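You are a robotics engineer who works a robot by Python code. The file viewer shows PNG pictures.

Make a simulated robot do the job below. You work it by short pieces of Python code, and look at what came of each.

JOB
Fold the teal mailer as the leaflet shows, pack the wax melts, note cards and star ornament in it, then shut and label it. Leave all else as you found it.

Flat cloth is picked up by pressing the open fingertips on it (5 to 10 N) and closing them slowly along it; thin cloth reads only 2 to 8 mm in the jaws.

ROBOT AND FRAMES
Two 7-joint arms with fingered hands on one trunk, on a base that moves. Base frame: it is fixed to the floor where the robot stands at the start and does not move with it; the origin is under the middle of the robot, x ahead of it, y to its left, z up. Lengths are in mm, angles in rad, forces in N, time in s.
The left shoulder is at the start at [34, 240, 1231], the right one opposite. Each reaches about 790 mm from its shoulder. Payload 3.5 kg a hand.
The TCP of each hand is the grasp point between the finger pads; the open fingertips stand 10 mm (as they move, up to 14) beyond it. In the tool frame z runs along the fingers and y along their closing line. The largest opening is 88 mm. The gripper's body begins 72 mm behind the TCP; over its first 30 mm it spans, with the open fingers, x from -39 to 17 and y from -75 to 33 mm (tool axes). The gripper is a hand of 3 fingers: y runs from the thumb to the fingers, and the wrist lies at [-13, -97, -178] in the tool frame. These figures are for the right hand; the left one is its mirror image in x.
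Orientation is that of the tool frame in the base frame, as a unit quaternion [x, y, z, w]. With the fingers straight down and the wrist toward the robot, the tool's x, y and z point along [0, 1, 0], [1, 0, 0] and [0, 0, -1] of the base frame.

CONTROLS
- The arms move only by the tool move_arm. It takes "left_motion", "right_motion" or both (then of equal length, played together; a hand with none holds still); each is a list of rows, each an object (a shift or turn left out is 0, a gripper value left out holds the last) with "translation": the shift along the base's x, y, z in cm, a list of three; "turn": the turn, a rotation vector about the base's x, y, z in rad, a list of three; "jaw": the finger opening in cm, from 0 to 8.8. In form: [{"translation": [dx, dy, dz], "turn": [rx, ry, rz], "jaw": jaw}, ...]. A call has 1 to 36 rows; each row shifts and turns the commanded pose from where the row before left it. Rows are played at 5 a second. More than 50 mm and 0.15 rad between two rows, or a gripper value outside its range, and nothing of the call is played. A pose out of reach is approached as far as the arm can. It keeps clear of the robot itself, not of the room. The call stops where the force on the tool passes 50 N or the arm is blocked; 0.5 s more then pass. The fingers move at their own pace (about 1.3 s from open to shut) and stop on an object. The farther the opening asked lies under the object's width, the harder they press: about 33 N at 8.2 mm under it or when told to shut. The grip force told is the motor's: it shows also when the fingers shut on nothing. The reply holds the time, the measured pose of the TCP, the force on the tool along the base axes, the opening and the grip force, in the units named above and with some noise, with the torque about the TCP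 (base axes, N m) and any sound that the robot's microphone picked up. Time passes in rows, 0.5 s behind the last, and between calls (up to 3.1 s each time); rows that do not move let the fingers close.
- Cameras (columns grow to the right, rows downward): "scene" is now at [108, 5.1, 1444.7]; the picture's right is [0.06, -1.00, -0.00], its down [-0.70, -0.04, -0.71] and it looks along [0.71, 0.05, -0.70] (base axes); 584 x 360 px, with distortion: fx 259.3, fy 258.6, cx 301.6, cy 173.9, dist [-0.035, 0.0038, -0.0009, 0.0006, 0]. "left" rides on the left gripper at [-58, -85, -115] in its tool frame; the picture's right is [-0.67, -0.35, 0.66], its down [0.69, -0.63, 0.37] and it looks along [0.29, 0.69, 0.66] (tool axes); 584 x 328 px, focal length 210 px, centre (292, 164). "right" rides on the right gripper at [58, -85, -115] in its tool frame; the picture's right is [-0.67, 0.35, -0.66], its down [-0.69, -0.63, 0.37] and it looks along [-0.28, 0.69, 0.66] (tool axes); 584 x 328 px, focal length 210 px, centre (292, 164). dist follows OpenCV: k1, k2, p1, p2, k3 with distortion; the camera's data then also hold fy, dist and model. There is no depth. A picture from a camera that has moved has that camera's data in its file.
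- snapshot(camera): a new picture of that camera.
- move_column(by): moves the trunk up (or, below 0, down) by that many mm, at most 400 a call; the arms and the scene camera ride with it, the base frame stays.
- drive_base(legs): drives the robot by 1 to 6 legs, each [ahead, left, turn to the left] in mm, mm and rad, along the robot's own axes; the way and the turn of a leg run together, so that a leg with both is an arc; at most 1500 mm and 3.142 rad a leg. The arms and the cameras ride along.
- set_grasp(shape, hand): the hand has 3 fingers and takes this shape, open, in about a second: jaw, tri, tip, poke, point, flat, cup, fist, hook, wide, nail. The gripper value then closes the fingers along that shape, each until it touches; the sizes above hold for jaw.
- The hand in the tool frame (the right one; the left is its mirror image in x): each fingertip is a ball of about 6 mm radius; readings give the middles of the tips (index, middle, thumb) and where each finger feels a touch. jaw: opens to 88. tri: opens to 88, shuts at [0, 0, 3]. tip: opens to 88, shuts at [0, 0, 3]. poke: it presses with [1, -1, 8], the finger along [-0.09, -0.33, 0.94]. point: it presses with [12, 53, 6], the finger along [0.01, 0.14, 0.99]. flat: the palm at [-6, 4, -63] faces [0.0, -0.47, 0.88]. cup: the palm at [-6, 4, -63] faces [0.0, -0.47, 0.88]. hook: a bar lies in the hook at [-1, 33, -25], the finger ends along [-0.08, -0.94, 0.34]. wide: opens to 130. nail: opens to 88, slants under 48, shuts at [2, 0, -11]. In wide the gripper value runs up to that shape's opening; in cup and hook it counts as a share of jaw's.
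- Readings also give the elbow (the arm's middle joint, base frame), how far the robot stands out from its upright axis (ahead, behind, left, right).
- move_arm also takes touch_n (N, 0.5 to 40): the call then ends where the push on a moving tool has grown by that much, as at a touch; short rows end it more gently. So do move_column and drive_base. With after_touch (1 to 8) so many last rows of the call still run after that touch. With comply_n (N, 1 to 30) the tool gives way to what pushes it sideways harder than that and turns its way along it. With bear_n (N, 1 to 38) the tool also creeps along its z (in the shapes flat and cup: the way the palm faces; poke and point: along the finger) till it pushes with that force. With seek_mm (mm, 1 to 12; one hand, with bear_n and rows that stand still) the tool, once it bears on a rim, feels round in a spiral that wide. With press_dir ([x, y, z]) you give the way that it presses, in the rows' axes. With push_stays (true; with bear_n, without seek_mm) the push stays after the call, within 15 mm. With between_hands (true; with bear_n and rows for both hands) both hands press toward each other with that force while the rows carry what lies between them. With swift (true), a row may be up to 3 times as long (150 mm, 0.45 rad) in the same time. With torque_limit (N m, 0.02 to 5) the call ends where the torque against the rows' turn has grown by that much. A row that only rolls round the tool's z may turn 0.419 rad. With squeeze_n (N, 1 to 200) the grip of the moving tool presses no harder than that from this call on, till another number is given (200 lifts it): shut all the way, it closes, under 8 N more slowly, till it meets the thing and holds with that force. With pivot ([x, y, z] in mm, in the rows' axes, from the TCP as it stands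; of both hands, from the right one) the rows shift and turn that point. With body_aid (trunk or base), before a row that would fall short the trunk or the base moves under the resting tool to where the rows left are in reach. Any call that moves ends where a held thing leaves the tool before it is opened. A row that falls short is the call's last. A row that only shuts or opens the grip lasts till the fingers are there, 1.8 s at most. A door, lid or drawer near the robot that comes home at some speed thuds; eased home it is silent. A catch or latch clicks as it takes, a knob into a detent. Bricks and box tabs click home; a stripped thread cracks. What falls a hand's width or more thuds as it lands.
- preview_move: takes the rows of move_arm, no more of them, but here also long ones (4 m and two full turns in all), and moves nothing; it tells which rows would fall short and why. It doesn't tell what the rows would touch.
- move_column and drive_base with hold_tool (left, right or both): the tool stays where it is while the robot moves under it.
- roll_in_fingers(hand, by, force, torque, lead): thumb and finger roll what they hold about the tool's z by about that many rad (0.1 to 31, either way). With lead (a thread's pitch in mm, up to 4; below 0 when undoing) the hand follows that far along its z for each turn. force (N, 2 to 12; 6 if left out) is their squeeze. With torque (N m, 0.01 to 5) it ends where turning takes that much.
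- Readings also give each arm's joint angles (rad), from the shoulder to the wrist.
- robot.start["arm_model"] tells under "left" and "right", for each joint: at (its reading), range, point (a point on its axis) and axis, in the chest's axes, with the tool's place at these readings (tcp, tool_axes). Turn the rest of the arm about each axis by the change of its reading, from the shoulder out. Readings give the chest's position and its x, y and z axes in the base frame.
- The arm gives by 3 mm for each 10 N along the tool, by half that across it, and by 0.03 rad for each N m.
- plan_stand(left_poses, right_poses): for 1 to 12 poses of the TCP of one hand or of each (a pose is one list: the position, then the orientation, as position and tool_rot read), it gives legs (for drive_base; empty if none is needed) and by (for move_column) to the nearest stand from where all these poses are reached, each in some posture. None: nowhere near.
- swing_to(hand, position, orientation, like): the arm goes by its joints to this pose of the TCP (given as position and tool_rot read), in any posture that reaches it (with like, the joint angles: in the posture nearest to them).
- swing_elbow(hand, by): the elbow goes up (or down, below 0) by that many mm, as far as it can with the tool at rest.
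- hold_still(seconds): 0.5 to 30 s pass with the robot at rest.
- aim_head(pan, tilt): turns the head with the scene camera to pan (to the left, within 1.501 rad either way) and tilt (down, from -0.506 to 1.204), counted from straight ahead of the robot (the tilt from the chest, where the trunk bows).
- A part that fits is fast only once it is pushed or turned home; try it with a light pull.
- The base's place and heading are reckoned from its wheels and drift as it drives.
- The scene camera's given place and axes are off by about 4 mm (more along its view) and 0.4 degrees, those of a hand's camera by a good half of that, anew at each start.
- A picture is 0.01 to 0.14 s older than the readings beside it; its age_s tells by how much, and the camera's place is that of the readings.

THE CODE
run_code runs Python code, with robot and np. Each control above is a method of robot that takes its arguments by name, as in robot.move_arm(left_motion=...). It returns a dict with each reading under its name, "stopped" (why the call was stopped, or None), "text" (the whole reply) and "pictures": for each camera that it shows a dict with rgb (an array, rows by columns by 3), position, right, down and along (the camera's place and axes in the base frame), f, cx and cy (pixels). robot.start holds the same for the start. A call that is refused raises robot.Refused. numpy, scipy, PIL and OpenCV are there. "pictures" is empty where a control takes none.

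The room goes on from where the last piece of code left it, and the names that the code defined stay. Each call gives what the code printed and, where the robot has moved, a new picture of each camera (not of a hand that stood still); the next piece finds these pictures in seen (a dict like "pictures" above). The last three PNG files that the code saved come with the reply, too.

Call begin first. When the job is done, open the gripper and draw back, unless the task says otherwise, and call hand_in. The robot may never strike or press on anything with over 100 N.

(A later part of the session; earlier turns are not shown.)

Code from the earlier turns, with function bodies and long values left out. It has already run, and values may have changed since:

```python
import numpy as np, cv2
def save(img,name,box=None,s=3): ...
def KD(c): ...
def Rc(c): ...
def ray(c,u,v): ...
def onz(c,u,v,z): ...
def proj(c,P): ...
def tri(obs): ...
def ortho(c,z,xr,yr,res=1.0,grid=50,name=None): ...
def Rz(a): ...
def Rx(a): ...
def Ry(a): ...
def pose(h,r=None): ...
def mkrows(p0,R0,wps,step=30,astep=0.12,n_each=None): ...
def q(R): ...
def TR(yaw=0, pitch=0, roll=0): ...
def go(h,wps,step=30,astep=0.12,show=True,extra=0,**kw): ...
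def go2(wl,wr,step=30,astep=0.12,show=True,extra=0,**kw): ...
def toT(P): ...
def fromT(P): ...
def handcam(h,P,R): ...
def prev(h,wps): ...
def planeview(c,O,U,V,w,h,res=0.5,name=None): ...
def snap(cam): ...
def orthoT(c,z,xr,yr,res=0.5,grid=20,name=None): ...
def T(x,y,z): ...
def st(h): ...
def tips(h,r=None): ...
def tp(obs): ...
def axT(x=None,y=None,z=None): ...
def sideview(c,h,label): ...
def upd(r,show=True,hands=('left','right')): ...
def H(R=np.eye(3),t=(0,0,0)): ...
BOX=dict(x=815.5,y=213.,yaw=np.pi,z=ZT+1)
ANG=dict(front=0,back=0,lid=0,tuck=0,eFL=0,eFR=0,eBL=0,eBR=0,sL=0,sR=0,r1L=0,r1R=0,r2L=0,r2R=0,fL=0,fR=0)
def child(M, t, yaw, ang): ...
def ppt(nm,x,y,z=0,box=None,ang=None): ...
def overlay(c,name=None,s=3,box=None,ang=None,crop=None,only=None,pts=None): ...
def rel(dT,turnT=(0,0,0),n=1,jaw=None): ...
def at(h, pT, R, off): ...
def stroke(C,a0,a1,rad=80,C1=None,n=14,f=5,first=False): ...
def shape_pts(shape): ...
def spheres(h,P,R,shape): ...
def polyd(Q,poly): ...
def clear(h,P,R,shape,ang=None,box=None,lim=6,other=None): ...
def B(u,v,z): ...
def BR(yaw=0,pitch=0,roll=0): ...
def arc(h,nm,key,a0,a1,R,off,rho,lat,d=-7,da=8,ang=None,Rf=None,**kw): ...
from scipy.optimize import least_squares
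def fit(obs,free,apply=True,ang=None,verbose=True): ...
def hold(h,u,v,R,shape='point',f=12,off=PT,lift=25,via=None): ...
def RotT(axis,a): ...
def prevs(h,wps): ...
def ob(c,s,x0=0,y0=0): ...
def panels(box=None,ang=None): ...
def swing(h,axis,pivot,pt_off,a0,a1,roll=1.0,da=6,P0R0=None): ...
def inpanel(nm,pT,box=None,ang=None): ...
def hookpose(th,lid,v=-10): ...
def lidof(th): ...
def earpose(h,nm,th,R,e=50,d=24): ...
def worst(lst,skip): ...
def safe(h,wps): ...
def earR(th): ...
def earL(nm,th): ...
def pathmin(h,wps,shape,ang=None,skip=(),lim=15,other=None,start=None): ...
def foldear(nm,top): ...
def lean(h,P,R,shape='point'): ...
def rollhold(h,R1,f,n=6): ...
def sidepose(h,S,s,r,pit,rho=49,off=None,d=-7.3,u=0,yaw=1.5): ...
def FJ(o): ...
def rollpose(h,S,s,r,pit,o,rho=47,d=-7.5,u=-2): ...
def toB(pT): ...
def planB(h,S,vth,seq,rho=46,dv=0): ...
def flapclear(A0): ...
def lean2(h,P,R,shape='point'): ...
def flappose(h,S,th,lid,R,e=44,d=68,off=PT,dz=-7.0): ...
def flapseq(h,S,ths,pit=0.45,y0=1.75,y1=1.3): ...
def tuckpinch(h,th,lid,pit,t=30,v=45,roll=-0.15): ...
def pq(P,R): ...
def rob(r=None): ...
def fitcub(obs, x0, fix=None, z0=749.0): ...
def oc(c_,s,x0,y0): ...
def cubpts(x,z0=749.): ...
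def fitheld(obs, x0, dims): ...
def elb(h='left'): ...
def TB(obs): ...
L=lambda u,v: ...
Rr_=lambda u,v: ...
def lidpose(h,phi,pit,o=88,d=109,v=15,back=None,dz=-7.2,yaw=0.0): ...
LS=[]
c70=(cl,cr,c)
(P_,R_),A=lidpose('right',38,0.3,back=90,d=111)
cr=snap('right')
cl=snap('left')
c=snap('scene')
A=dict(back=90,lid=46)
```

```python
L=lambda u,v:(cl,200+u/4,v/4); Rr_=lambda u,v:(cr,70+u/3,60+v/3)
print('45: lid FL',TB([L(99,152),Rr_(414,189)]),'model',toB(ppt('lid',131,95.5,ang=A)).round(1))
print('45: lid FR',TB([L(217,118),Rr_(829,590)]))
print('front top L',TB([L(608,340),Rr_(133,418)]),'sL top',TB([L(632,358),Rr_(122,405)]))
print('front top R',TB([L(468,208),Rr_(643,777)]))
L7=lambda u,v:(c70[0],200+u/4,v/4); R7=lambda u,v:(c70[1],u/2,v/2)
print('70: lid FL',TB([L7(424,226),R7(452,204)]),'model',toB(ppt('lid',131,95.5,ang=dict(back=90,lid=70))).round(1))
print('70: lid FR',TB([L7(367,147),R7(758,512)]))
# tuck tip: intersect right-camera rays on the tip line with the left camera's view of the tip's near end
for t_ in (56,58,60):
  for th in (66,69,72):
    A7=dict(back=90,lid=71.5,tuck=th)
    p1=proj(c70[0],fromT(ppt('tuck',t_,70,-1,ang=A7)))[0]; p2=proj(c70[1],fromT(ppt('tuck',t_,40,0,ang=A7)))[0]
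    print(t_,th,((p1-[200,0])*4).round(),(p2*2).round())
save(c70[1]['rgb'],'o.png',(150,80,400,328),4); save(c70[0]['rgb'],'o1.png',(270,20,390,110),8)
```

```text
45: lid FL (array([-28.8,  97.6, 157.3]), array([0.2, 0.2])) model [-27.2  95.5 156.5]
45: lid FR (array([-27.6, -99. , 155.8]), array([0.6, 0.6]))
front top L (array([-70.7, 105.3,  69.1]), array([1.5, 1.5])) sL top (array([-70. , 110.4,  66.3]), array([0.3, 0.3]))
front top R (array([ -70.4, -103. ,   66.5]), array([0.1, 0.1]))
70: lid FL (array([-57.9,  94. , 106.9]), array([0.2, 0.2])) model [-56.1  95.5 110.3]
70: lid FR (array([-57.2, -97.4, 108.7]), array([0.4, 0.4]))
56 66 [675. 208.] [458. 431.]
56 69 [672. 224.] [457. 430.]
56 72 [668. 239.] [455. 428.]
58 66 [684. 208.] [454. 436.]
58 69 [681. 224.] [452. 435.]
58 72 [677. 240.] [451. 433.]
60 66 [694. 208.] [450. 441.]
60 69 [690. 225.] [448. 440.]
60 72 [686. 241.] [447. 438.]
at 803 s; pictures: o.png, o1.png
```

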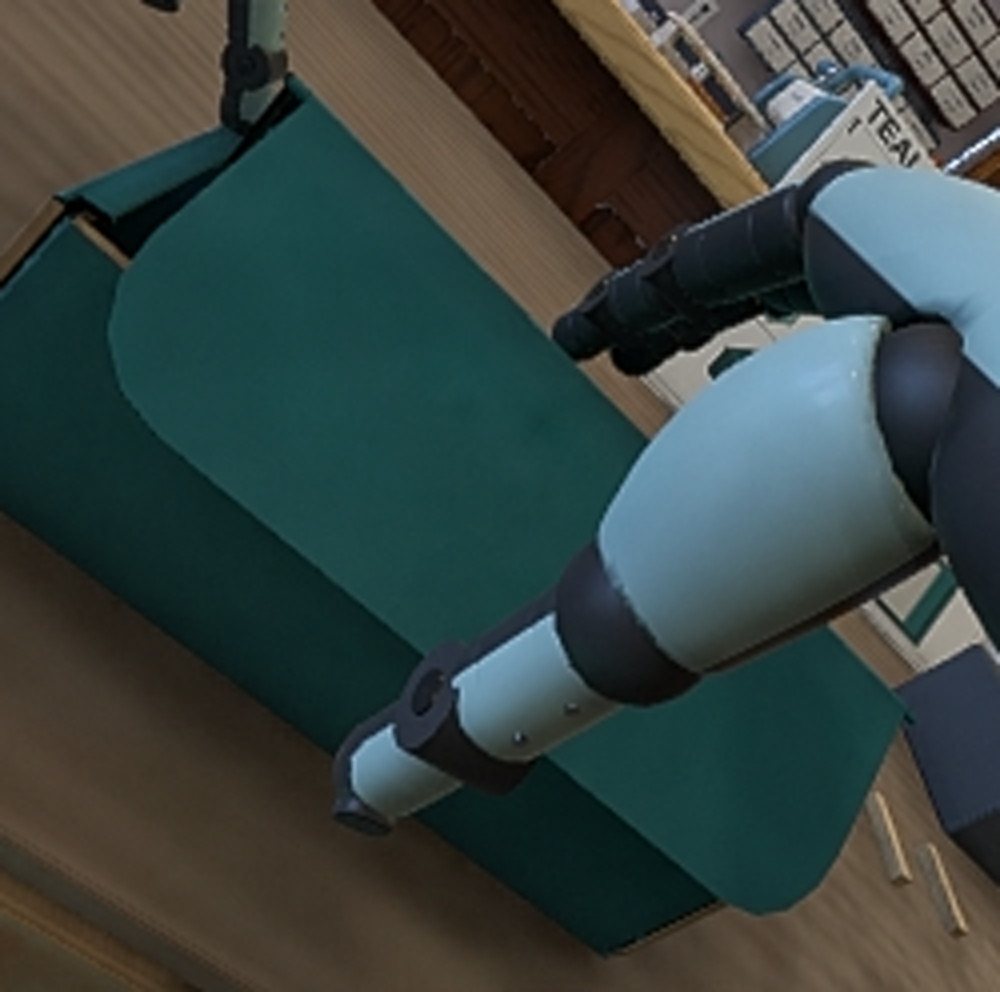

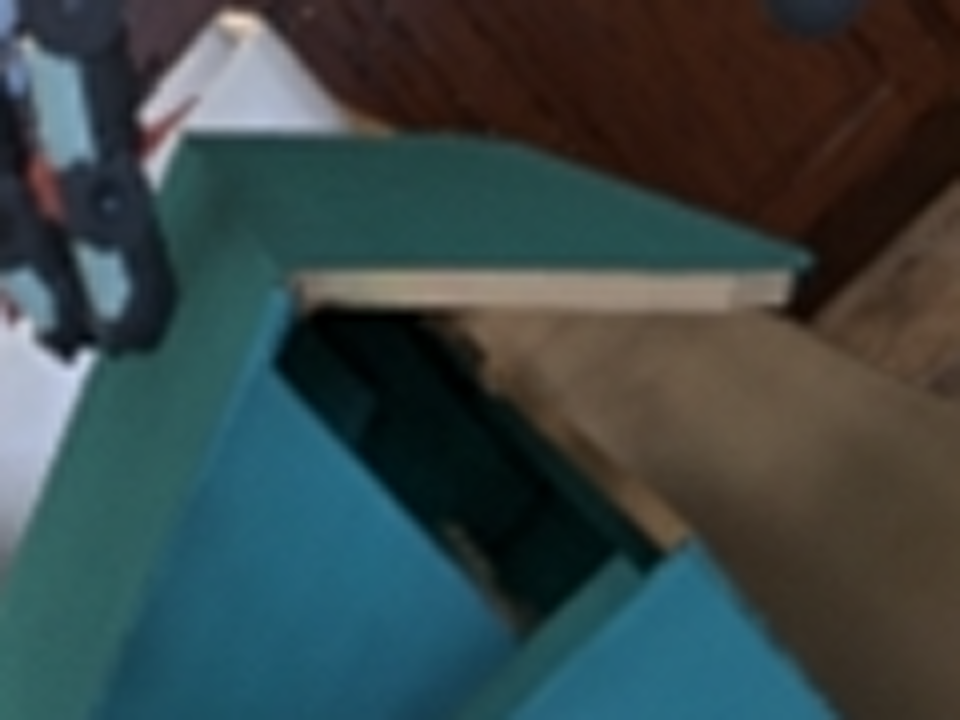

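```python
ANG.update(back=89.5,lid=46.5,tuck=68,front=87)
PL,RL=pose('left')
W=[(PL+fromT([0,8,20]),RL),(T(*B(25,190,120)),BR(-1.5,0.1,0))]
print(pathmin('left',W,'point',lim=15)); safe('left',W); go('left',W,step=20,show=False)
upd(robot.set_grasp(shape='jaw',hand='left'),False)
Rb=BR(-1.52,0,-0.2)
THb=(0,-50,1)
Pb=at('left',B(75,50,42),Rb,THb)
print([toB(toT(Pb+Rb@np.array(t))).round(1) for t in ((0,-50,1),(-5,49,2),(9,50,3))])
W=[(T(*B(110,150,115)),Rb,88),(Pb+fromT([22,0,55]),Rb,88),(Pb+fromT([14,0,0]),Rb,88)]
oth=('right',*pose('right'),('jaw',88))
print(pathmin('left',W+[(Pb,Rb)],('jaw',88),lim=15,other=oth)); safe('left',W+[(Pb,Rb)])
r=go('left',W,step=22,extra=2); print(np.array([toB(t) for t in tips('left')]).round(1))
cl=snap('left'); c=snap('scene'); overlay(cl,'o.png',2,only=['lid','back','sL','sR','base'])
```

```text
{'fL': ('idx3', 14.5, 0), 'sL': ('idx3', 4.1, 0), 'r1L': ('idx3', 4.1, 0), 'r2L': ('idx3', 7.3, 0)}
  > stops so far: 1
  > stops so far: 1
  > stops so far: 1
[array([75., 50., 42.]), array([ 74.9, -49.1,  42. ]), array([ 88.5, -49.4,  38.3])]
{'back': ('idx3', 0.6, 3), 'lid': ('th2', 3.3, 3)}
  > stops so far: 1
t=809.7
 left: T=[703.3 228.4 792. ] F=[ 0.1 -0.1  0.1] gap=82.6 gf=0.0 elbow=[ 527.  442. 1114.]
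  > left_mean force: [0.23, -0.19, -0.31]
  > right_mean force: [0.14, 0.07, -0.13]
  > stops so far: 1
[[ 89.4 -52.8  42.6]
 [103.8 -52.6  39. ]
 [ 90.1  47.1  42.1]]
at 810 s; pictures: scene, left, o.png
```

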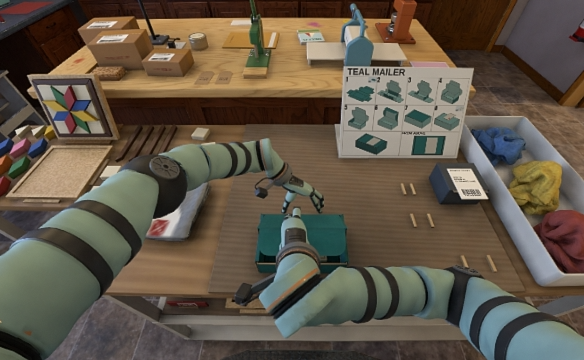

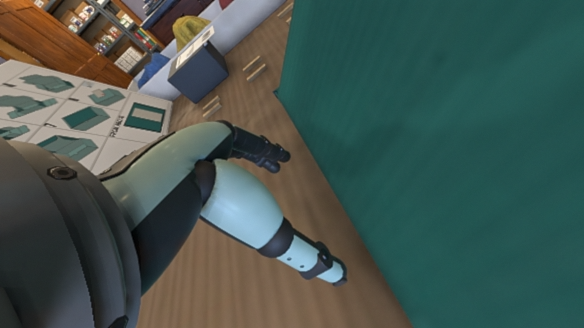

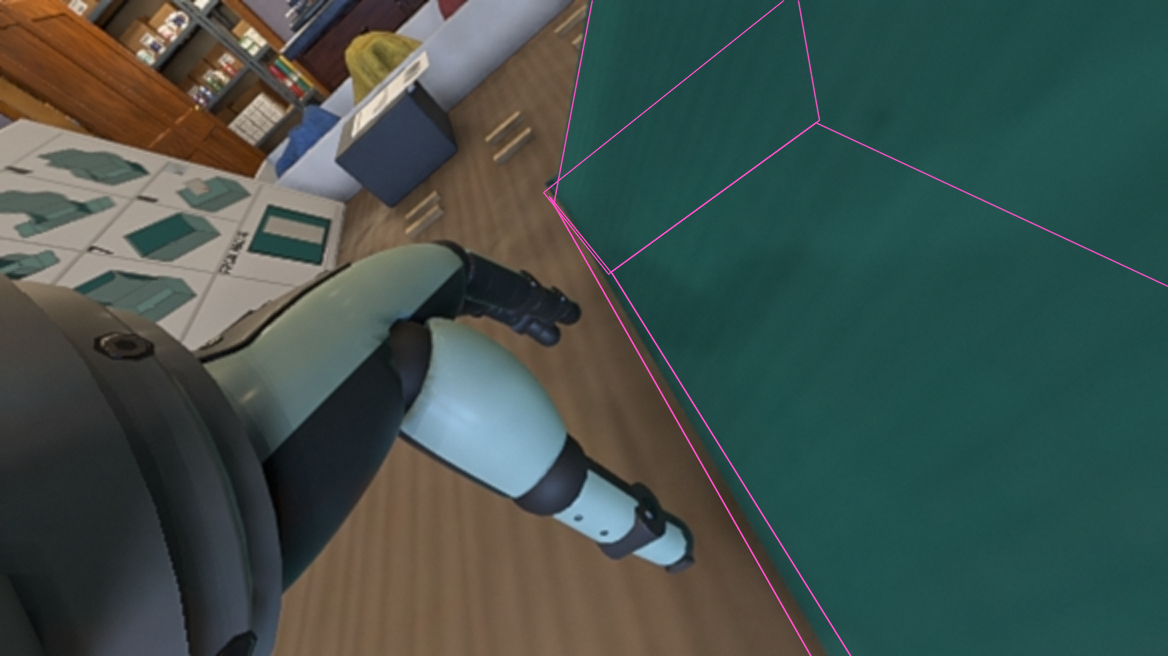

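```python
r=upd(robot.move_arm(left_motion=rel([-15.5,2,0],n=5)+[{}]*3),True,('left',)); print(np.array([toB(t) for t in tips('left')]).round(1))
def fork(phi,th,t=33,o=44,v=1.0,hu=66.8,hz=65.5,L=131.5,off=7.0,foff=7.3):
    # planar fork pose; phi absolute from vertical
    f=np.radians(phi); a=np.radians(phi+th)
    dl=np.array([-np.sin(f),np.cos(f)]); nl=np.array([np.cos(f),np.sin(f)])
    dt=np.array([-np.sin(a),np.cos(a)]); nt=np.array([np.cos(a),np.sin(a)])
    C=np.array([hu,hz])+L*dl; TH_=C+t*dt+off*nt; D=o+12.3
    dn=foff-(TH_-C)@nl; ds=np.sqrt(D*D-dn*dn); F=TH_+dn*nl-ds*dl
    y=(F-TH_)/D; pit=np.arctan2(y[1],y[0]); R=BR(0,pit)
    P=at('right',B(TH_[0],v,TH_[1]),R,(0,-o/2-6.5,2))
    return P,R,dict(tip=(C+58*dt).round(1),thumb=TH_.round(1),finger=F.round(1),s=round(float((F-C)@dl),1),pit=round(float(pit),2))
oth=('left',*pose('left'),('jaw',88))
FK=[]
for phi,th in [(46,60),(52,66),(58,69),(58,78),(58,87),(58,96),(58,105),(62,105),(66,105),(70,105),(72,104)]:
    P,R,inf=fork(phi,th); FK.append((P,R,44)); print(phi,th,inf,clear('right',P,R,('jaw',44),dict(lid=phi,back=90,tuck=th),lim=4,other=oth))
print(prevs('right',FK))
```

```text
t=811.3
 left: T=[688.2 232.8 790.5] F=[-0.2  0.9  0.9] gap=82.6 gf=0.0 elbow=[ 530.  461. 1130.]
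  > left_mean force: [0.1, 0.0, -0.01]
  > right_mean force: [-0.33, 0.27, 0.02]
  > stops so far: 1
[[ 74.4 -48.3  41.1]
 [ 88.8 -48.1  37.5]
 [ 75.   51.6  40.6]]
46 60 {'tip': array([-83.5, 140.9]), 'thumb': array([-61.4, 154.5]), 'finger': array([ -5.8, 145.8]), 's': -23.5, 'pit': -0.16} [('lid', 'idx3', -0.1), ('lid', 'mid3', -0.5), ('tuck', 'th3', 0.5)]
52 66 {'tip': array([-88. , 119.2]), 'thumb': array([-69.2, 137.1]), 'finger': array([-12.9, 137.1]), 's': -24.6, 'pit': -0.0} [('lid', 'idx3', -0.1), ('lid', 'mid3', -0.5), ('tuck', 'th3', 0.6)]
58 69 {'tip': array([-91. , 100.3]), 'thumb': array([-75.3, 120.9]), 'finger': array([-19.4, 128. ]), 's': -25.3, 'pit': 0.13} [('lid', 'idx3', -0.1), ('lid', 'mid3', -0.5), ('tuck', 'th3', 0.6)]
58 78 {'tip': array([-85. ,  93.5]), 'thumb': array([-72.7, 116.3]), 'finger': array([-17.3, 126.7]), 's': -27.7, 'pit': 0.19} [('lid', 'idx3', -0.0), ('lid', 'mid3', -0.4), ('tuck', 'th3', 0.6)]
58 87 {'tip': array([-78. ,  87.7]), 'thumb': array([-69.4, 112.2]), 'finger': array([-14.5, 124.9]), 's': -31.0, 'pit': 0.23} [('lid', 'idx3', -0.0), ('lid', 'mid3', -0.4), ('tuck', 'th3', 0.7)]
58 96 {'tip': array([-70.1,  83.1]), 'thumb': array([-65.5, 108.6]), 'finger': array([-11. , 122.7]), 's': -35.2, 'pit': 0.25} [('lid', 'idx3', -0.0), ('lid', 'mid3', -0.3), ('tuck', 'th3', 0.7)]
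58 105 {'tip': array([-61.7,  79.7]), 'thumb': array([-61.1, 105.7]), 'finger': array([ -6.6, 120. ]), 's': -40.4, 'pit': 0.26} [('lid', 'idx3', -0.0), ('lid', 'mid3', -0.3), ('tuck', 'th3', 0.7)]
62 105 {'tip': array([-62.4,  70.7]), 'thumb': array([-63.6,  96.7]), 'finger': array([-10.2, 114.7]), 's': -40.4, 'pit': 0.33} [('lid', 'idx3', 0.0), ('lid', 'mid3', -0.3), ('tuck', 'th3', 0.7)]
66 105 {'tip': array([-62.4,  61.7]), 'thumb': array([-65.4,  87.5]), 'finger': array([-13.5, 109.2]), 's': -40.4, 'pit': 0.4} [('lid', 'idx3', 0.0), ('lid', 'mid3', -0.3), ('tuck', 'th3', 0.7)]
70 105 {'tip': array([-61.8,  52.7]), 'thumb': array([-66.6,  78.2]), 'finger': array([-16.3, 103.5]), 's': -40.4, 'pit': 0.47} [('lid', 'idx3', 0.0), ('lid', 'mid3', -0.3), ('tuck', 'th3', 0.7)]
72 104 {'tip': array([-62.3,  48.3]), 'thumb': array([-67.5,  73.7]), 'finger': array([-18.2, 100.8]), 's': -39.8, 'pit': 0.5} [('lid', 'idx3', 0.0), ('lid', 'mid3', -0.3), ('tuck', 'th3', 0.7)]
every row is in reach
at 811 s; pictures: scene, left
```

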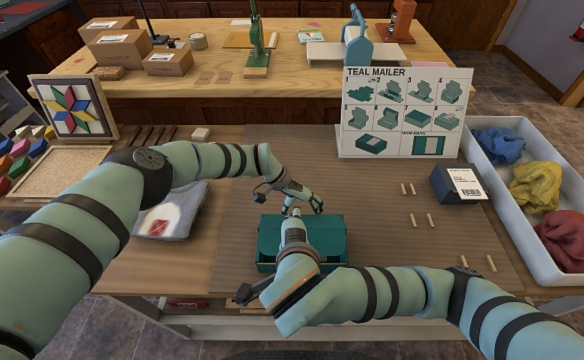

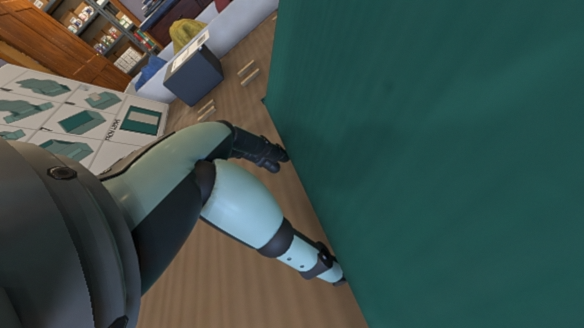

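```python
r=upd(robot.move_arm(left_motion=rel([-1.2,0,0])),False)
P0_,R0_,_=FK[0]
app=[(P0_+fromT([-10,0,28]),R0_,44),(P0_+fromT([-2,0,5]),R0_,44)]
print(pathmin('right',app,('jaw',60),other=oth)); safe('right',app+FK)
r=go('right',app,step=12,show=False,extra=2,squeeze_n=33)
r=go('right',FK[:3],step=6,astep=0.05,extra=2); print(np.array([toB(t) for t in tips('right')]).round(1))
r=go('right',FK[3:7],step=3,astep=0.05,extra=4); print(np.array([toB(t) for t in tips('right')]).round(1)); print(np.array([toB(t) for t in tips('left')]).round(1))
cr=snap('right'); c=snap('scene'); A=dict(back=90,lid=58,tuck=100)
overlay(cr,'o1.png',3,ang=A,only=['lid','tuck','sL','sR','front'],crop=(70,40,430,328))
```

```text
> stops so far: 1
{'lid': ('mid3', 5.9, 1)}
  > stops so far: 1
  > stops so far: 1
  > stops so far: 1
t=816.1
 right: T=[562.5 231.5 876.1] F=[-0.  -0.3  0.8] gap=44.8 gf=0.1 elbow=[423. -58. 970.]
  > left_mean force: [-0.15, -0.11, 0.1]
  > right_mean force: [-0.41, -0.22, 1.08]
  > right_touch: [-, -, [-0.1, -26.1, 8.2]]
  > stops so far: 1
[[-20.1   6.5 128.4]
 [-19.5  -8.6 127. ]
 [-76.1   1.9 120.4]]
  > stops so far: 1
t=818.9
 right: T=[577.1 231.3 865. ] F=[-5.  -0.2  1.6] gap=43.3 gf=0.0 elbow=[430. -70. 978.]
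  > left_mean force: [2.54, -0.16, -0.21]
  > left_touch: [[-9.6, 49.2, 2.8], -, [-5.0, -48.5, 2.2]]
  > right_mean force: [-4.12, 0.93, 1.94]
  > right_touch: [-, -, [0.0, -25.1, 4.8]]
  > stops so far: 1
[[ -6.    6.4 121. ]
 [ -5.   -8.7 119.7]
 [-59.4   0.7 106.8]]
[[ 74.1 -48.7  42.8]
 [ 88.5 -48.5  39.2]
 [ 75.   49.3  42.4]]
at 819 s; pictures: scene, right, left, o1.png
```

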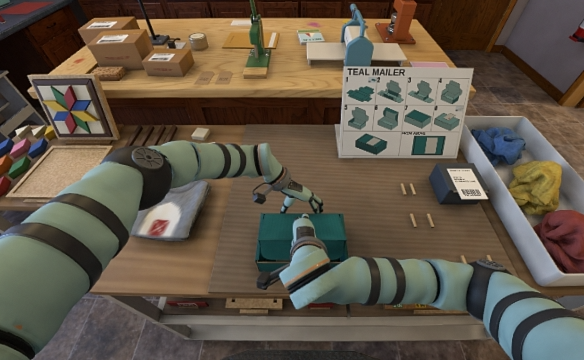

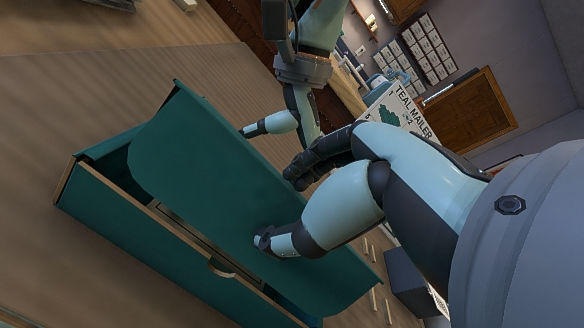

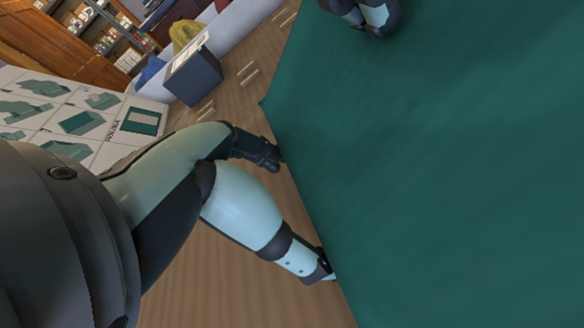

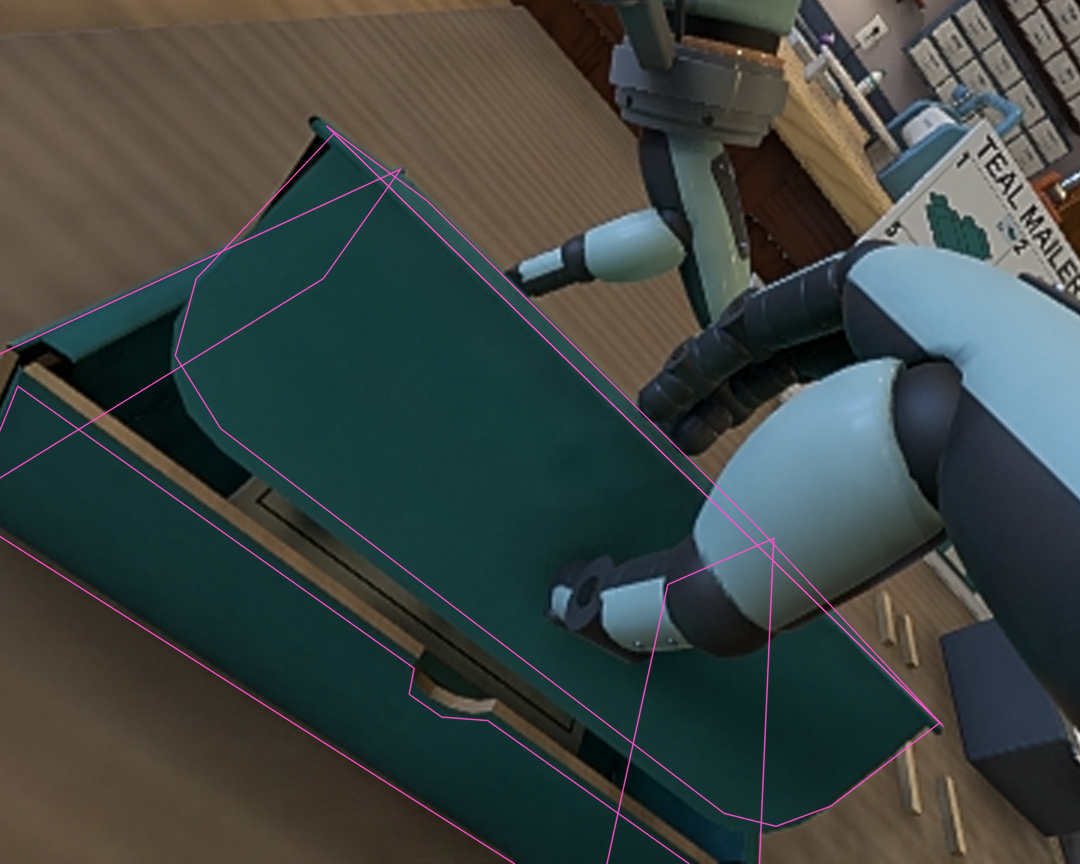

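```python
def linedist(c_,P,Q,uv):
    a=proj(c_,fromT(P))[0]; b=proj(c_,fromT(Q))[0]; d=(b-a)/np.linalg.norm(b-a); w=np.array(uv)-a
    return d[0]*w[1]-d[1]*w[0]
def fit_tuck(c_,pts,tipline,frontline,thumb):
    def unpack(x):
        b=dict(BOX); b.update(x=x[0],y=x[1],yaw=x[2]/100,z=750.8); a=dict(ANG); a.update(back=90,lid=x[3],tuck=x[4],front=x[5]); return b,a
    def res(x):
        b,a=unpack(x); o=[]
        for nm,xy,uv in pts: o+=list(proj(c_,fromT(ppt(nm,xy[0],xy[1],0,b,a)))[0]-np.array(uv))
        for uv in tipline: o.append(linedist(c_,ppt('tuck',58,70,-1,b,a),ppt('tuck',58,-70,-1,b,a),uv))
        for uv in frontline: o.append(linedist(c_,ppt('front',64,100,0,b,a),ppt('front',64,-100,0,b,a),uv))
        M=panels(b,a)['tuck'][0]; o.append(2*((thumb-M[:3,3])@M[:3,2]+6.5)); o.append((x[5]-87)*1.0)
        return np.array(o)
    s=least_squares(res,[BOX['x']+3,BOX['y'],BOX['yaw']*100,58,95,87],loss='soft_l1'); b,a=unpack(s.x)
    print(s.x.round(1),res(s.x).round(1))
    tip=ppt('tuck',58,0,-1,b,a); w=ppt('front',64,20,1,b,a); print('tip',tip.round(1),'wall inner top',w.round(1))
    return b,a
q=lambda u,v:(70+u/3,40+v/3)
b,a=fit_tuck(cr,[('front',(64,-104.5),q(28,368)),('front',(64,-11),q(420,653)),('front',(64,11),q(497,703)),('lid',(131.5,97),q(313,118)),('lid',(131.5,-97),q(942,728))],[q(240,465),q(580,742),q(690,820)],[q(150,457),q(300,566),q(650,815)],tips('right')[2])
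overlay(cr,'o1.png',3,ang=a,box=b,only=['lid','tuck','sL','sR','front'],crop=(70,40,430,328));
```

```text
[613.2 231.3   0.7  59.5  96.8  87.2] [-0.1 -0.5  0.3 -0.2 -1.3  0.7  0.3  1.4 -1.5 -0.1 -0.7  4.7  3.3 -0.4 -0.4  1.1  4.2  0.2]
tip [543.1 230.8 829.2] wall inner top [544.2 210.8 814.8]
at 819 s; pictures: o1.png
```

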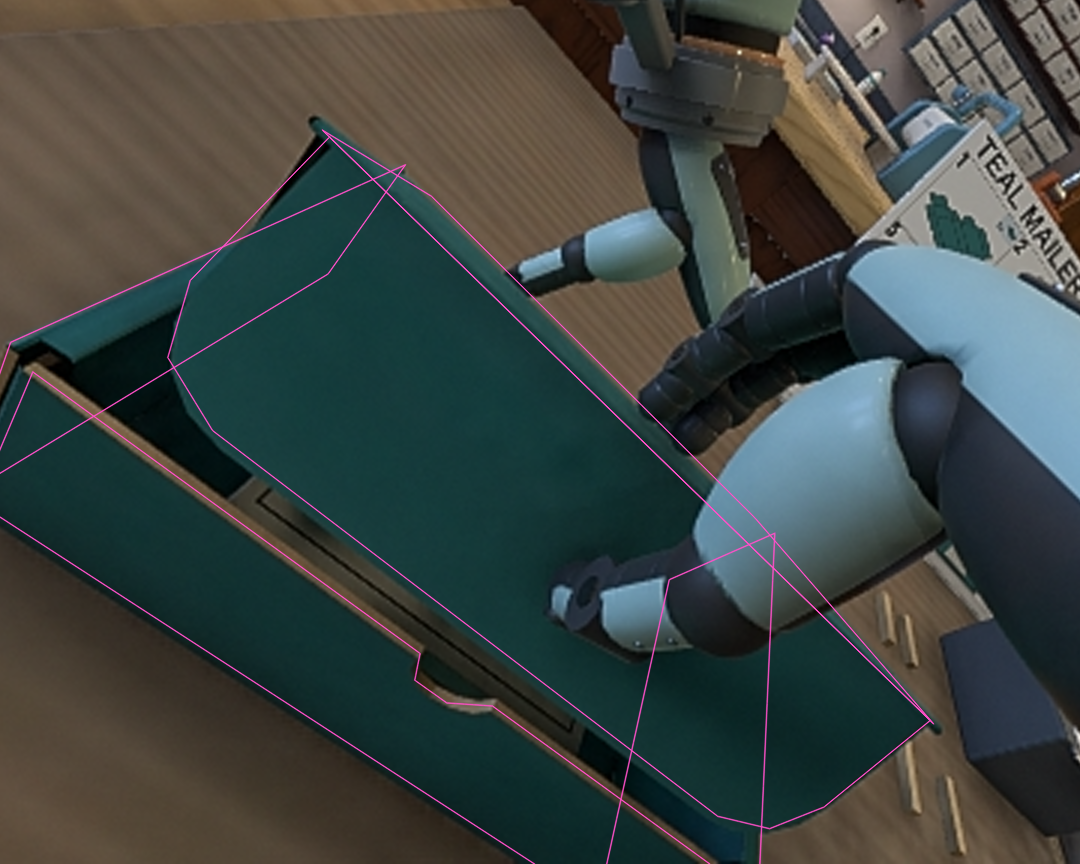

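```python
BOX.update(x=613.2,y=231.3,yaw=0.007)
FK2=[]
for phi,th in [(58.5,101),(58.5,106),(61,106),(63,106),(66,106),(69,106),(71.5,105)]:
    P,R,inf=fork(phi,th,off=4.6,v=0.5); FK2.append((P,R,44)); print(phi,th,inf)
print(toB(tips('right')[2]).round(1))
safe('right',FK2)
r=go('right',FK2[:4],step=3,astep=0.05,extra=4); print(np.array([toB(t) for t in tips('right')]).round(1)); print(np.array([toB(t) for t in tips('left')]).round(1))
cr=snap('right'); A=dict(back=90,lid=63,tuck=104)
overlay(cr,'o1.png',3,ang=A,only=['lid','tuck','sL','sR','front'],crop=(40,40,430,328));
```

```text
58.5 101 {'tip': array([-65.6,  79.9]), 'thumb': array([-61.2, 104.9]), 'finger': array([ -6.7, 119.1]), 's': -40.8, 'pit': 0.25}
58.5 106 {'tip': array([-60.8,  78.3]), 'thumb': array([-58.6, 103.6]), 'finger': array([ -4. , 117.4]), 's': -44.0, 'pit': 0.25}
61 106 {'tip': array([-61.3,  72.7]), 'thumb': array([-60.1,  98.1]), 'finger': array([ -6.2, 114.3]), 's': -44.0, 'pit': 0.29}
63 106 {'tip': array([-61.4,  68.3]), 'thumb': array([-61.2,  93.7]), 'finger': array([ -7.8, 111.7]), 's': -44.0, 'pit': 0.33}
66 106 {'tip': array([-61.4,  61.6]), 'thumb': array([-62.5,  86.9]), 'finger': array([-10.2, 107.8]), 's': -44.0, 'pit': 0.38}
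69 106 {'tip': array([-61. ,  54.8]), 'thumb': array([-63.4,  80.2]), 'finger': array([-12.3, 103.7]), 's': -44.0, 'pit': 0.43}
71.5 105 {'tip': array([-61.4,  49.3]), 'thumb': array([-64.5,  74.6]), 'finger': array([-14.5, 100.4]), 's': -43.3, 'pit': 0.48}
[-62.1  -0.  106.8]
  > stops so far: 1
t=823.6
 right: T=[578.4 231.3 853. ] F=[-3.9 -1.1  1.3] gap=43.2 gf=0.0 elbow=[431. -69. 978.]
  > left_mean force: [3.99, 0.34, -0.12]
  > left_touch: [[-10.5, 48.5, 4.3], -, [-5.6, -46.9, 1.1]]
  > right_mean force: [-4.48, -0.04, 2.08]
  > right_touch: [-, -, [0.5, -23.8, 4.2]]
  > stops so far: 1
[[ -7.9   5.7 111.1]
 [ -6.9  -9.4 109.7]
 [-60.1   0.1  92.9]]
[[ 72.1 -47.4  40.7]
 [ 86.1 -48.8  39.1]
 [ 71.6  46.8  43.1]]
at 824 s; pictures: scene, right, o1.png
```

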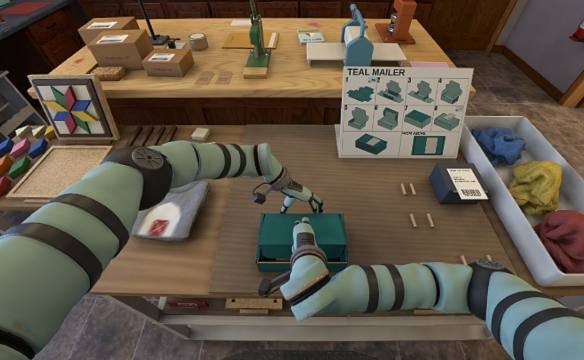

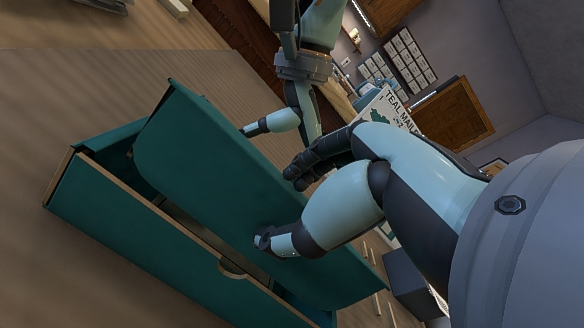

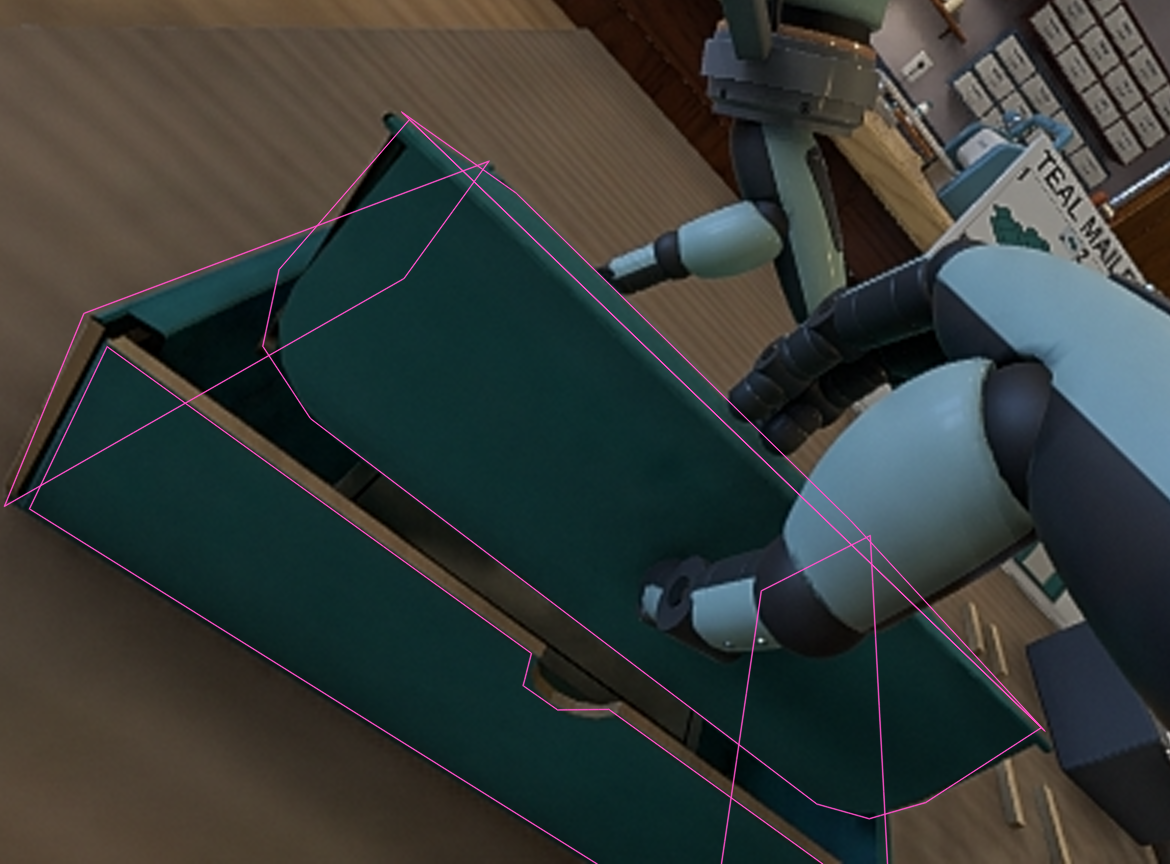

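```python
r=go('right',FK2[4:],step=3,astep=0.05,extra=3,touch_n=7); print(np.array([toB(t) for t in tips('right')]).round(1))
cr=snap('right'); A=dict(back=90,lid=71.5,tuck=105)
overlay(cr,'o1.png',3,ang=A,only=['lid','front'],crop=(40,40,430,328));
```

```text
> stops so far: 1
t=827.6
 right: T=[572.3 231.9 839.3] F=[-2.5 -1.   1.8] gap=43.9 gf=0.1 elbow=[418. -67. 966.]
  > left_mean force: [3.62, 0.36, -0.5]
  > left_touch: [[-9.4, 51.2, 2.4], -, [-6.3, -46.5, 0.8]]
  > right_mean force: [-2.73, 0.04, 1.78]
  > right_touch: [-, -, [-0.1, -23.5, 4.8]]
  > stops so far: 1
[[-15.3   6.2 101.4]
 [-14.2  -8.9 100.3]
 [-66.    0.6  75.5]]
at 828 s; pictures: scene, right, o1.png
```

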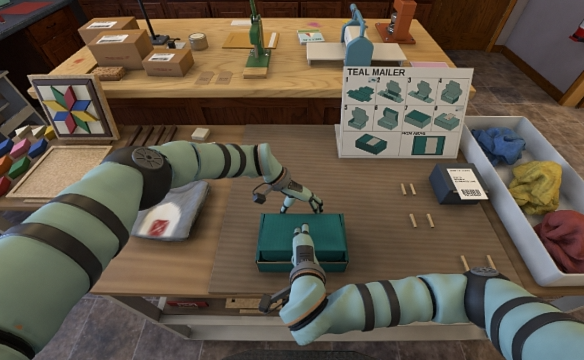

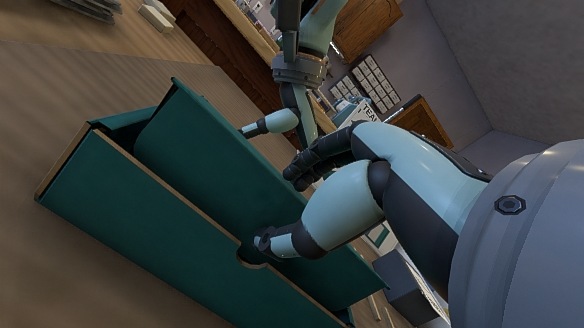

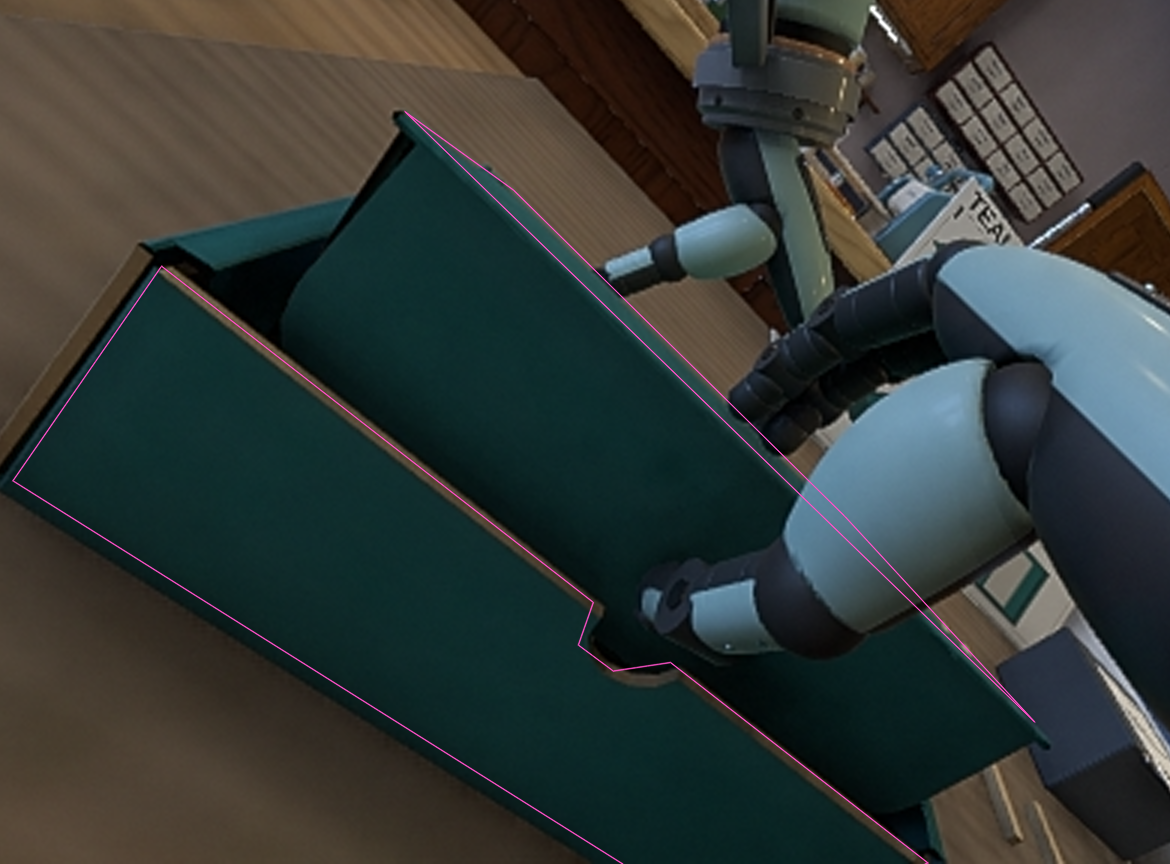

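```python
def lidtip(phi,d,pit,o=44,off=6.0,v=-1.5,hu=66.8,hz=65.5):
    f=np.radians(phi); F=np.array([hu,hz])+d*np.array([-np.sin(f),np.cos(f)])+off*np.array([np.cos(f),np.sin(f)])
    R=BR(0,pit); return at('right',B(F[0],v,F[1]),R,FJ(o)),R
W=[]
for phi,d,pit in [(72,94,0.46),(72,100,0.43),(72,107,0.38),(75,107,0.36),(79,107,0.34),(83,107,0.32),(86,107,0.3)]:
    P,R=lidtip(phi,d,pit); W.append((P,R,44)); print(phi,toB(toT(P+R@np.array(FJ(44)))).round(1),toB(toT(P+R@np.array([0,-28.5,2]))).round(1),[x for x in clear('right',P,R,('jaw',44),dict(lid=phi,back=90,tuck=172-phi),lim=4) if x[0]=='front'])
safe('right',W)
r=go('right',W[:3],step=3,astep=0.04,extra=3); cr1=snap('right')
r=go('right',W[3:],step=4,astep=0.04,extra=3,touch_n=12); print(np.array([toB(t) for t in tips('right')]).round(1))
cr=snap('right'); save(cr1['rgb'],'o.png',(20,40,430,328),2.5); overlay(cr,'o1.png',3,ang=dict(back=90,lid=86,tuck=88),only=['lid','front'],crop=(40,40,430,328));
```

```text
72 [-20.7  -1.5 100.3] [-71.4   0.5  76.3] []
72 [-26.5  -1.5 102.1] [-77.8   0.5  79.7] []
72 [-33.1  -1.5 104.3] [-85.5   0.5  84.4] []
75 [-35.   -1.5  99. ] [-87.8   0.5  80.2] []
79 [-37.1  -1.5  91.8] [-90.2   0.5  74.1] []
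83 [-38.7  -1.5  84.5] [-92.1   0.5  67.8] []
86 [-39.5  -1.5  78.9] [-93.3   0.5  63.4] []
  > stops so far: 1
t=832.1
 right: T=[554.7 230.4 843.9] F=[ 0.9 -0.2  0.2] gap=44.0 gf=0.1 elbow=[413. -68. 959.]
  > left_mean force: [-0.13, 0.03, 0.1]
  > right_mean force: [0.98, -0.3, 1.15]
  > right_touch: [[4.9, 24.8, 6.7], [-9.8, 27.0, 8.5], -]
  > stops so far: 1
  > stops so far: 1
t=834.8
 right: T=[546.  232.1 823.6] F=[-0.1 -0.   0. ] gap=43.9 gf=0.0 elbow=[409. -68. 957.]
  > left_mean force: [0.11, 0.21, 0.02]
  > right_mean force: [-0.07, -0.16, 0.9]
  > stops so far: 1
[[-40.    6.6  80.9]
 [-40.7  -8.1  80.3]
 [-93.    0.7  63.4]]
at 835 s; pictures: scene, right, left, o.png, o1.png
```

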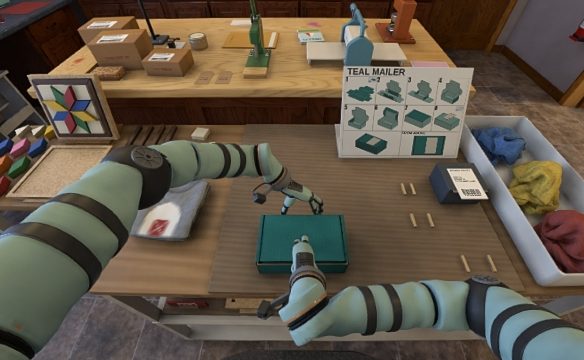

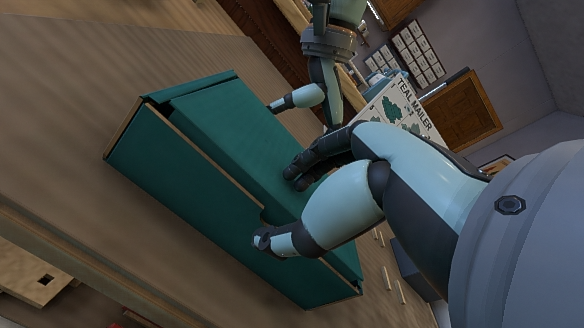

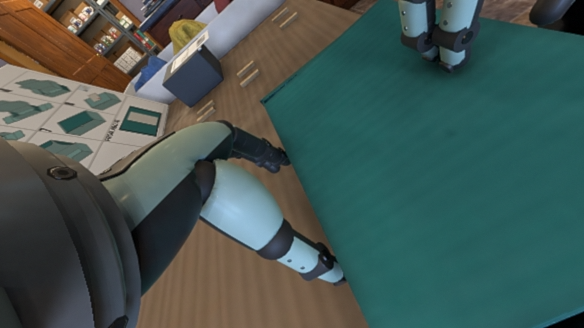

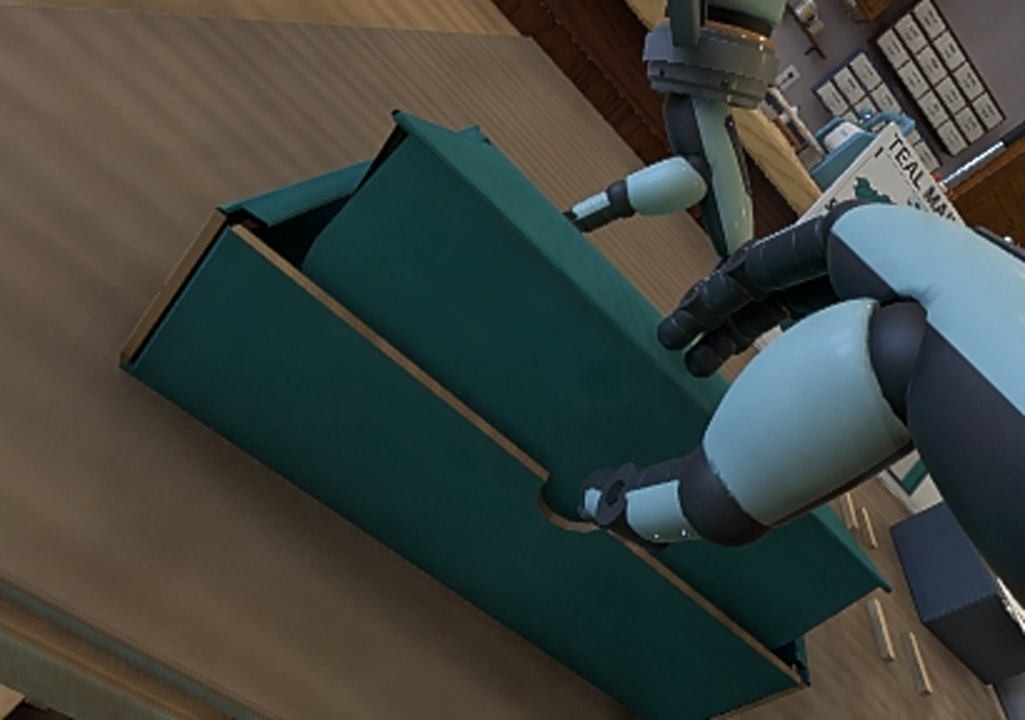

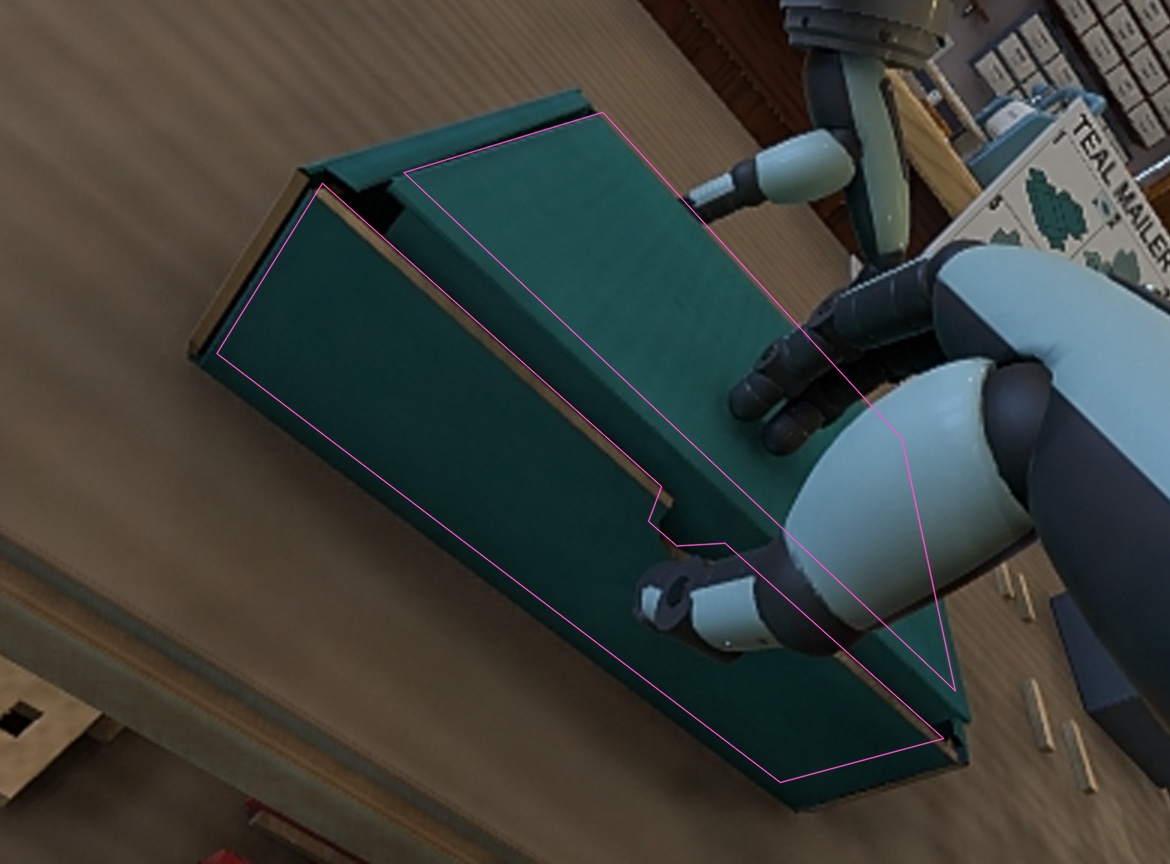

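```python
import inspect
print(BOX, ANG)
r=robot.hold_still(seconds=0.5); print(r['text'])
c=snap('scene')
```

```text
{'x': 613.2, 'y': 231.3, 'yaw': 0.007, 'z': 750.0, 'rx': 0.0, 'ry': 0.0} {'front': 87, 'back': 89.5, 'lid': 46.5, 'tuck': 68, 'eFL': 90, 'eFR': 92, 'eBL': 90, 'eBR': np.float64(90.68983925705612), 'sL': np.float64(87.42547511347995), 'sR': np.float64(87.43981824941542), 'r1L': 90, 'r1R': 90, 'r2L': 92, 'r2R': 90, 'fL': 94, 'fR': 91.5}
t: 837.3
left_position: [722.1, 77.0, 791.5]
left_tool_rot: [0.992, -0.08, -0.098, -0.007]
left_wrist_force: [0.6, 0.8, 0.1]
left_mean force: [-0.47, -0.15, 0.18]
left_moment: [-0.01, -0.01, -0.01]
left_finger_gap: 80.8
left_gripper_force: 0.1
left_shape: jaw
left_fingertips: [[-4.7, 47.6, 2.8], [9.3, 49.9, 2.4], [-0.3, -50.0, 1.4]]
left_joint angles: [1.457, 0.339, -1.976, 0.834, -0.538, 0.901, 1.548]
left_elbow: [619.0, 338.5, 1130.3]
right_position: [583.5, 107.9, 823.7]
right_tool_rot: [0.77, 0.621, 0.092, 0.118]
right_wrist_force: [0.2, -0.2, -0.4]
right_mean force: [0.51, -0.28, 0.12]
right_moment: [-0.03, -0.01, 0.0]
right_finger_gap: 43.8
right_gripper_force: 0.0
right_shape: jaw
right_fingertips: [[5.4, 27.8, 2.0], [-9.4, 28.2, 3.6], [-0.5, -28.0, 3.1]]
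right_joint angles: [0.709, 0.365, -1.381, 2.007, 0.426, -2.121, 2.26]
right_elbow: [384.5, -155.0, 957.5]
trunk travel left (down, up): [-269.0, 185.0]
robot x, y, heading: [224.5, 186.4, -0.219]
stands out: [600.0, 237.0, 312.0, 351.0]
chest position: [225.3, 182.7, 1193.1]
chest axes: [[0.972, -0.2146, -0.0952], [0.2156, 0.9765, 0.0], [0.093, -0.0205, 0.9955]]
head pan, tilt: [-0.002, 0.75]
stops so far: 1
at 837 s; pictures: scene
```

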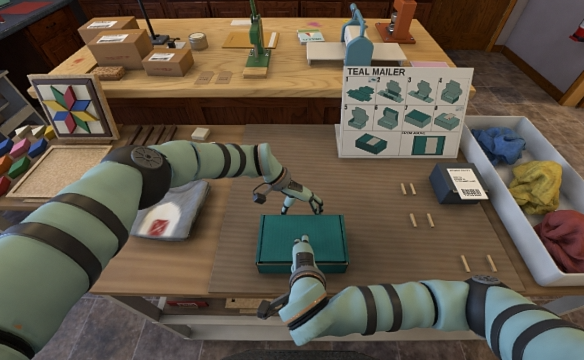

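```python
cR=snap('right'); cL=snap('left')
save(c['rgb'],'a.png',(230,180,380,300),7)
save(cR['rgb'],'b.png',None,2)
save(cL['rgb'],'c.png',None,2)
print([toB(t).round(1) for t in tips('right')],[toB(t).round(1) for t in tips('left')])
```

```text
[array([-40. ,   6.6,  80.9]), array([-40.7,  -8.1,  80.3]), array([-93. ,   0.7,  63.4])] [array([ 71.7, -46.1,  40.3]), array([ 86.1, -49.2,  38.5]), array([71.8, 50.1, 41. ])]
at 839 s; pictures: a.png, b.png, c.png
```

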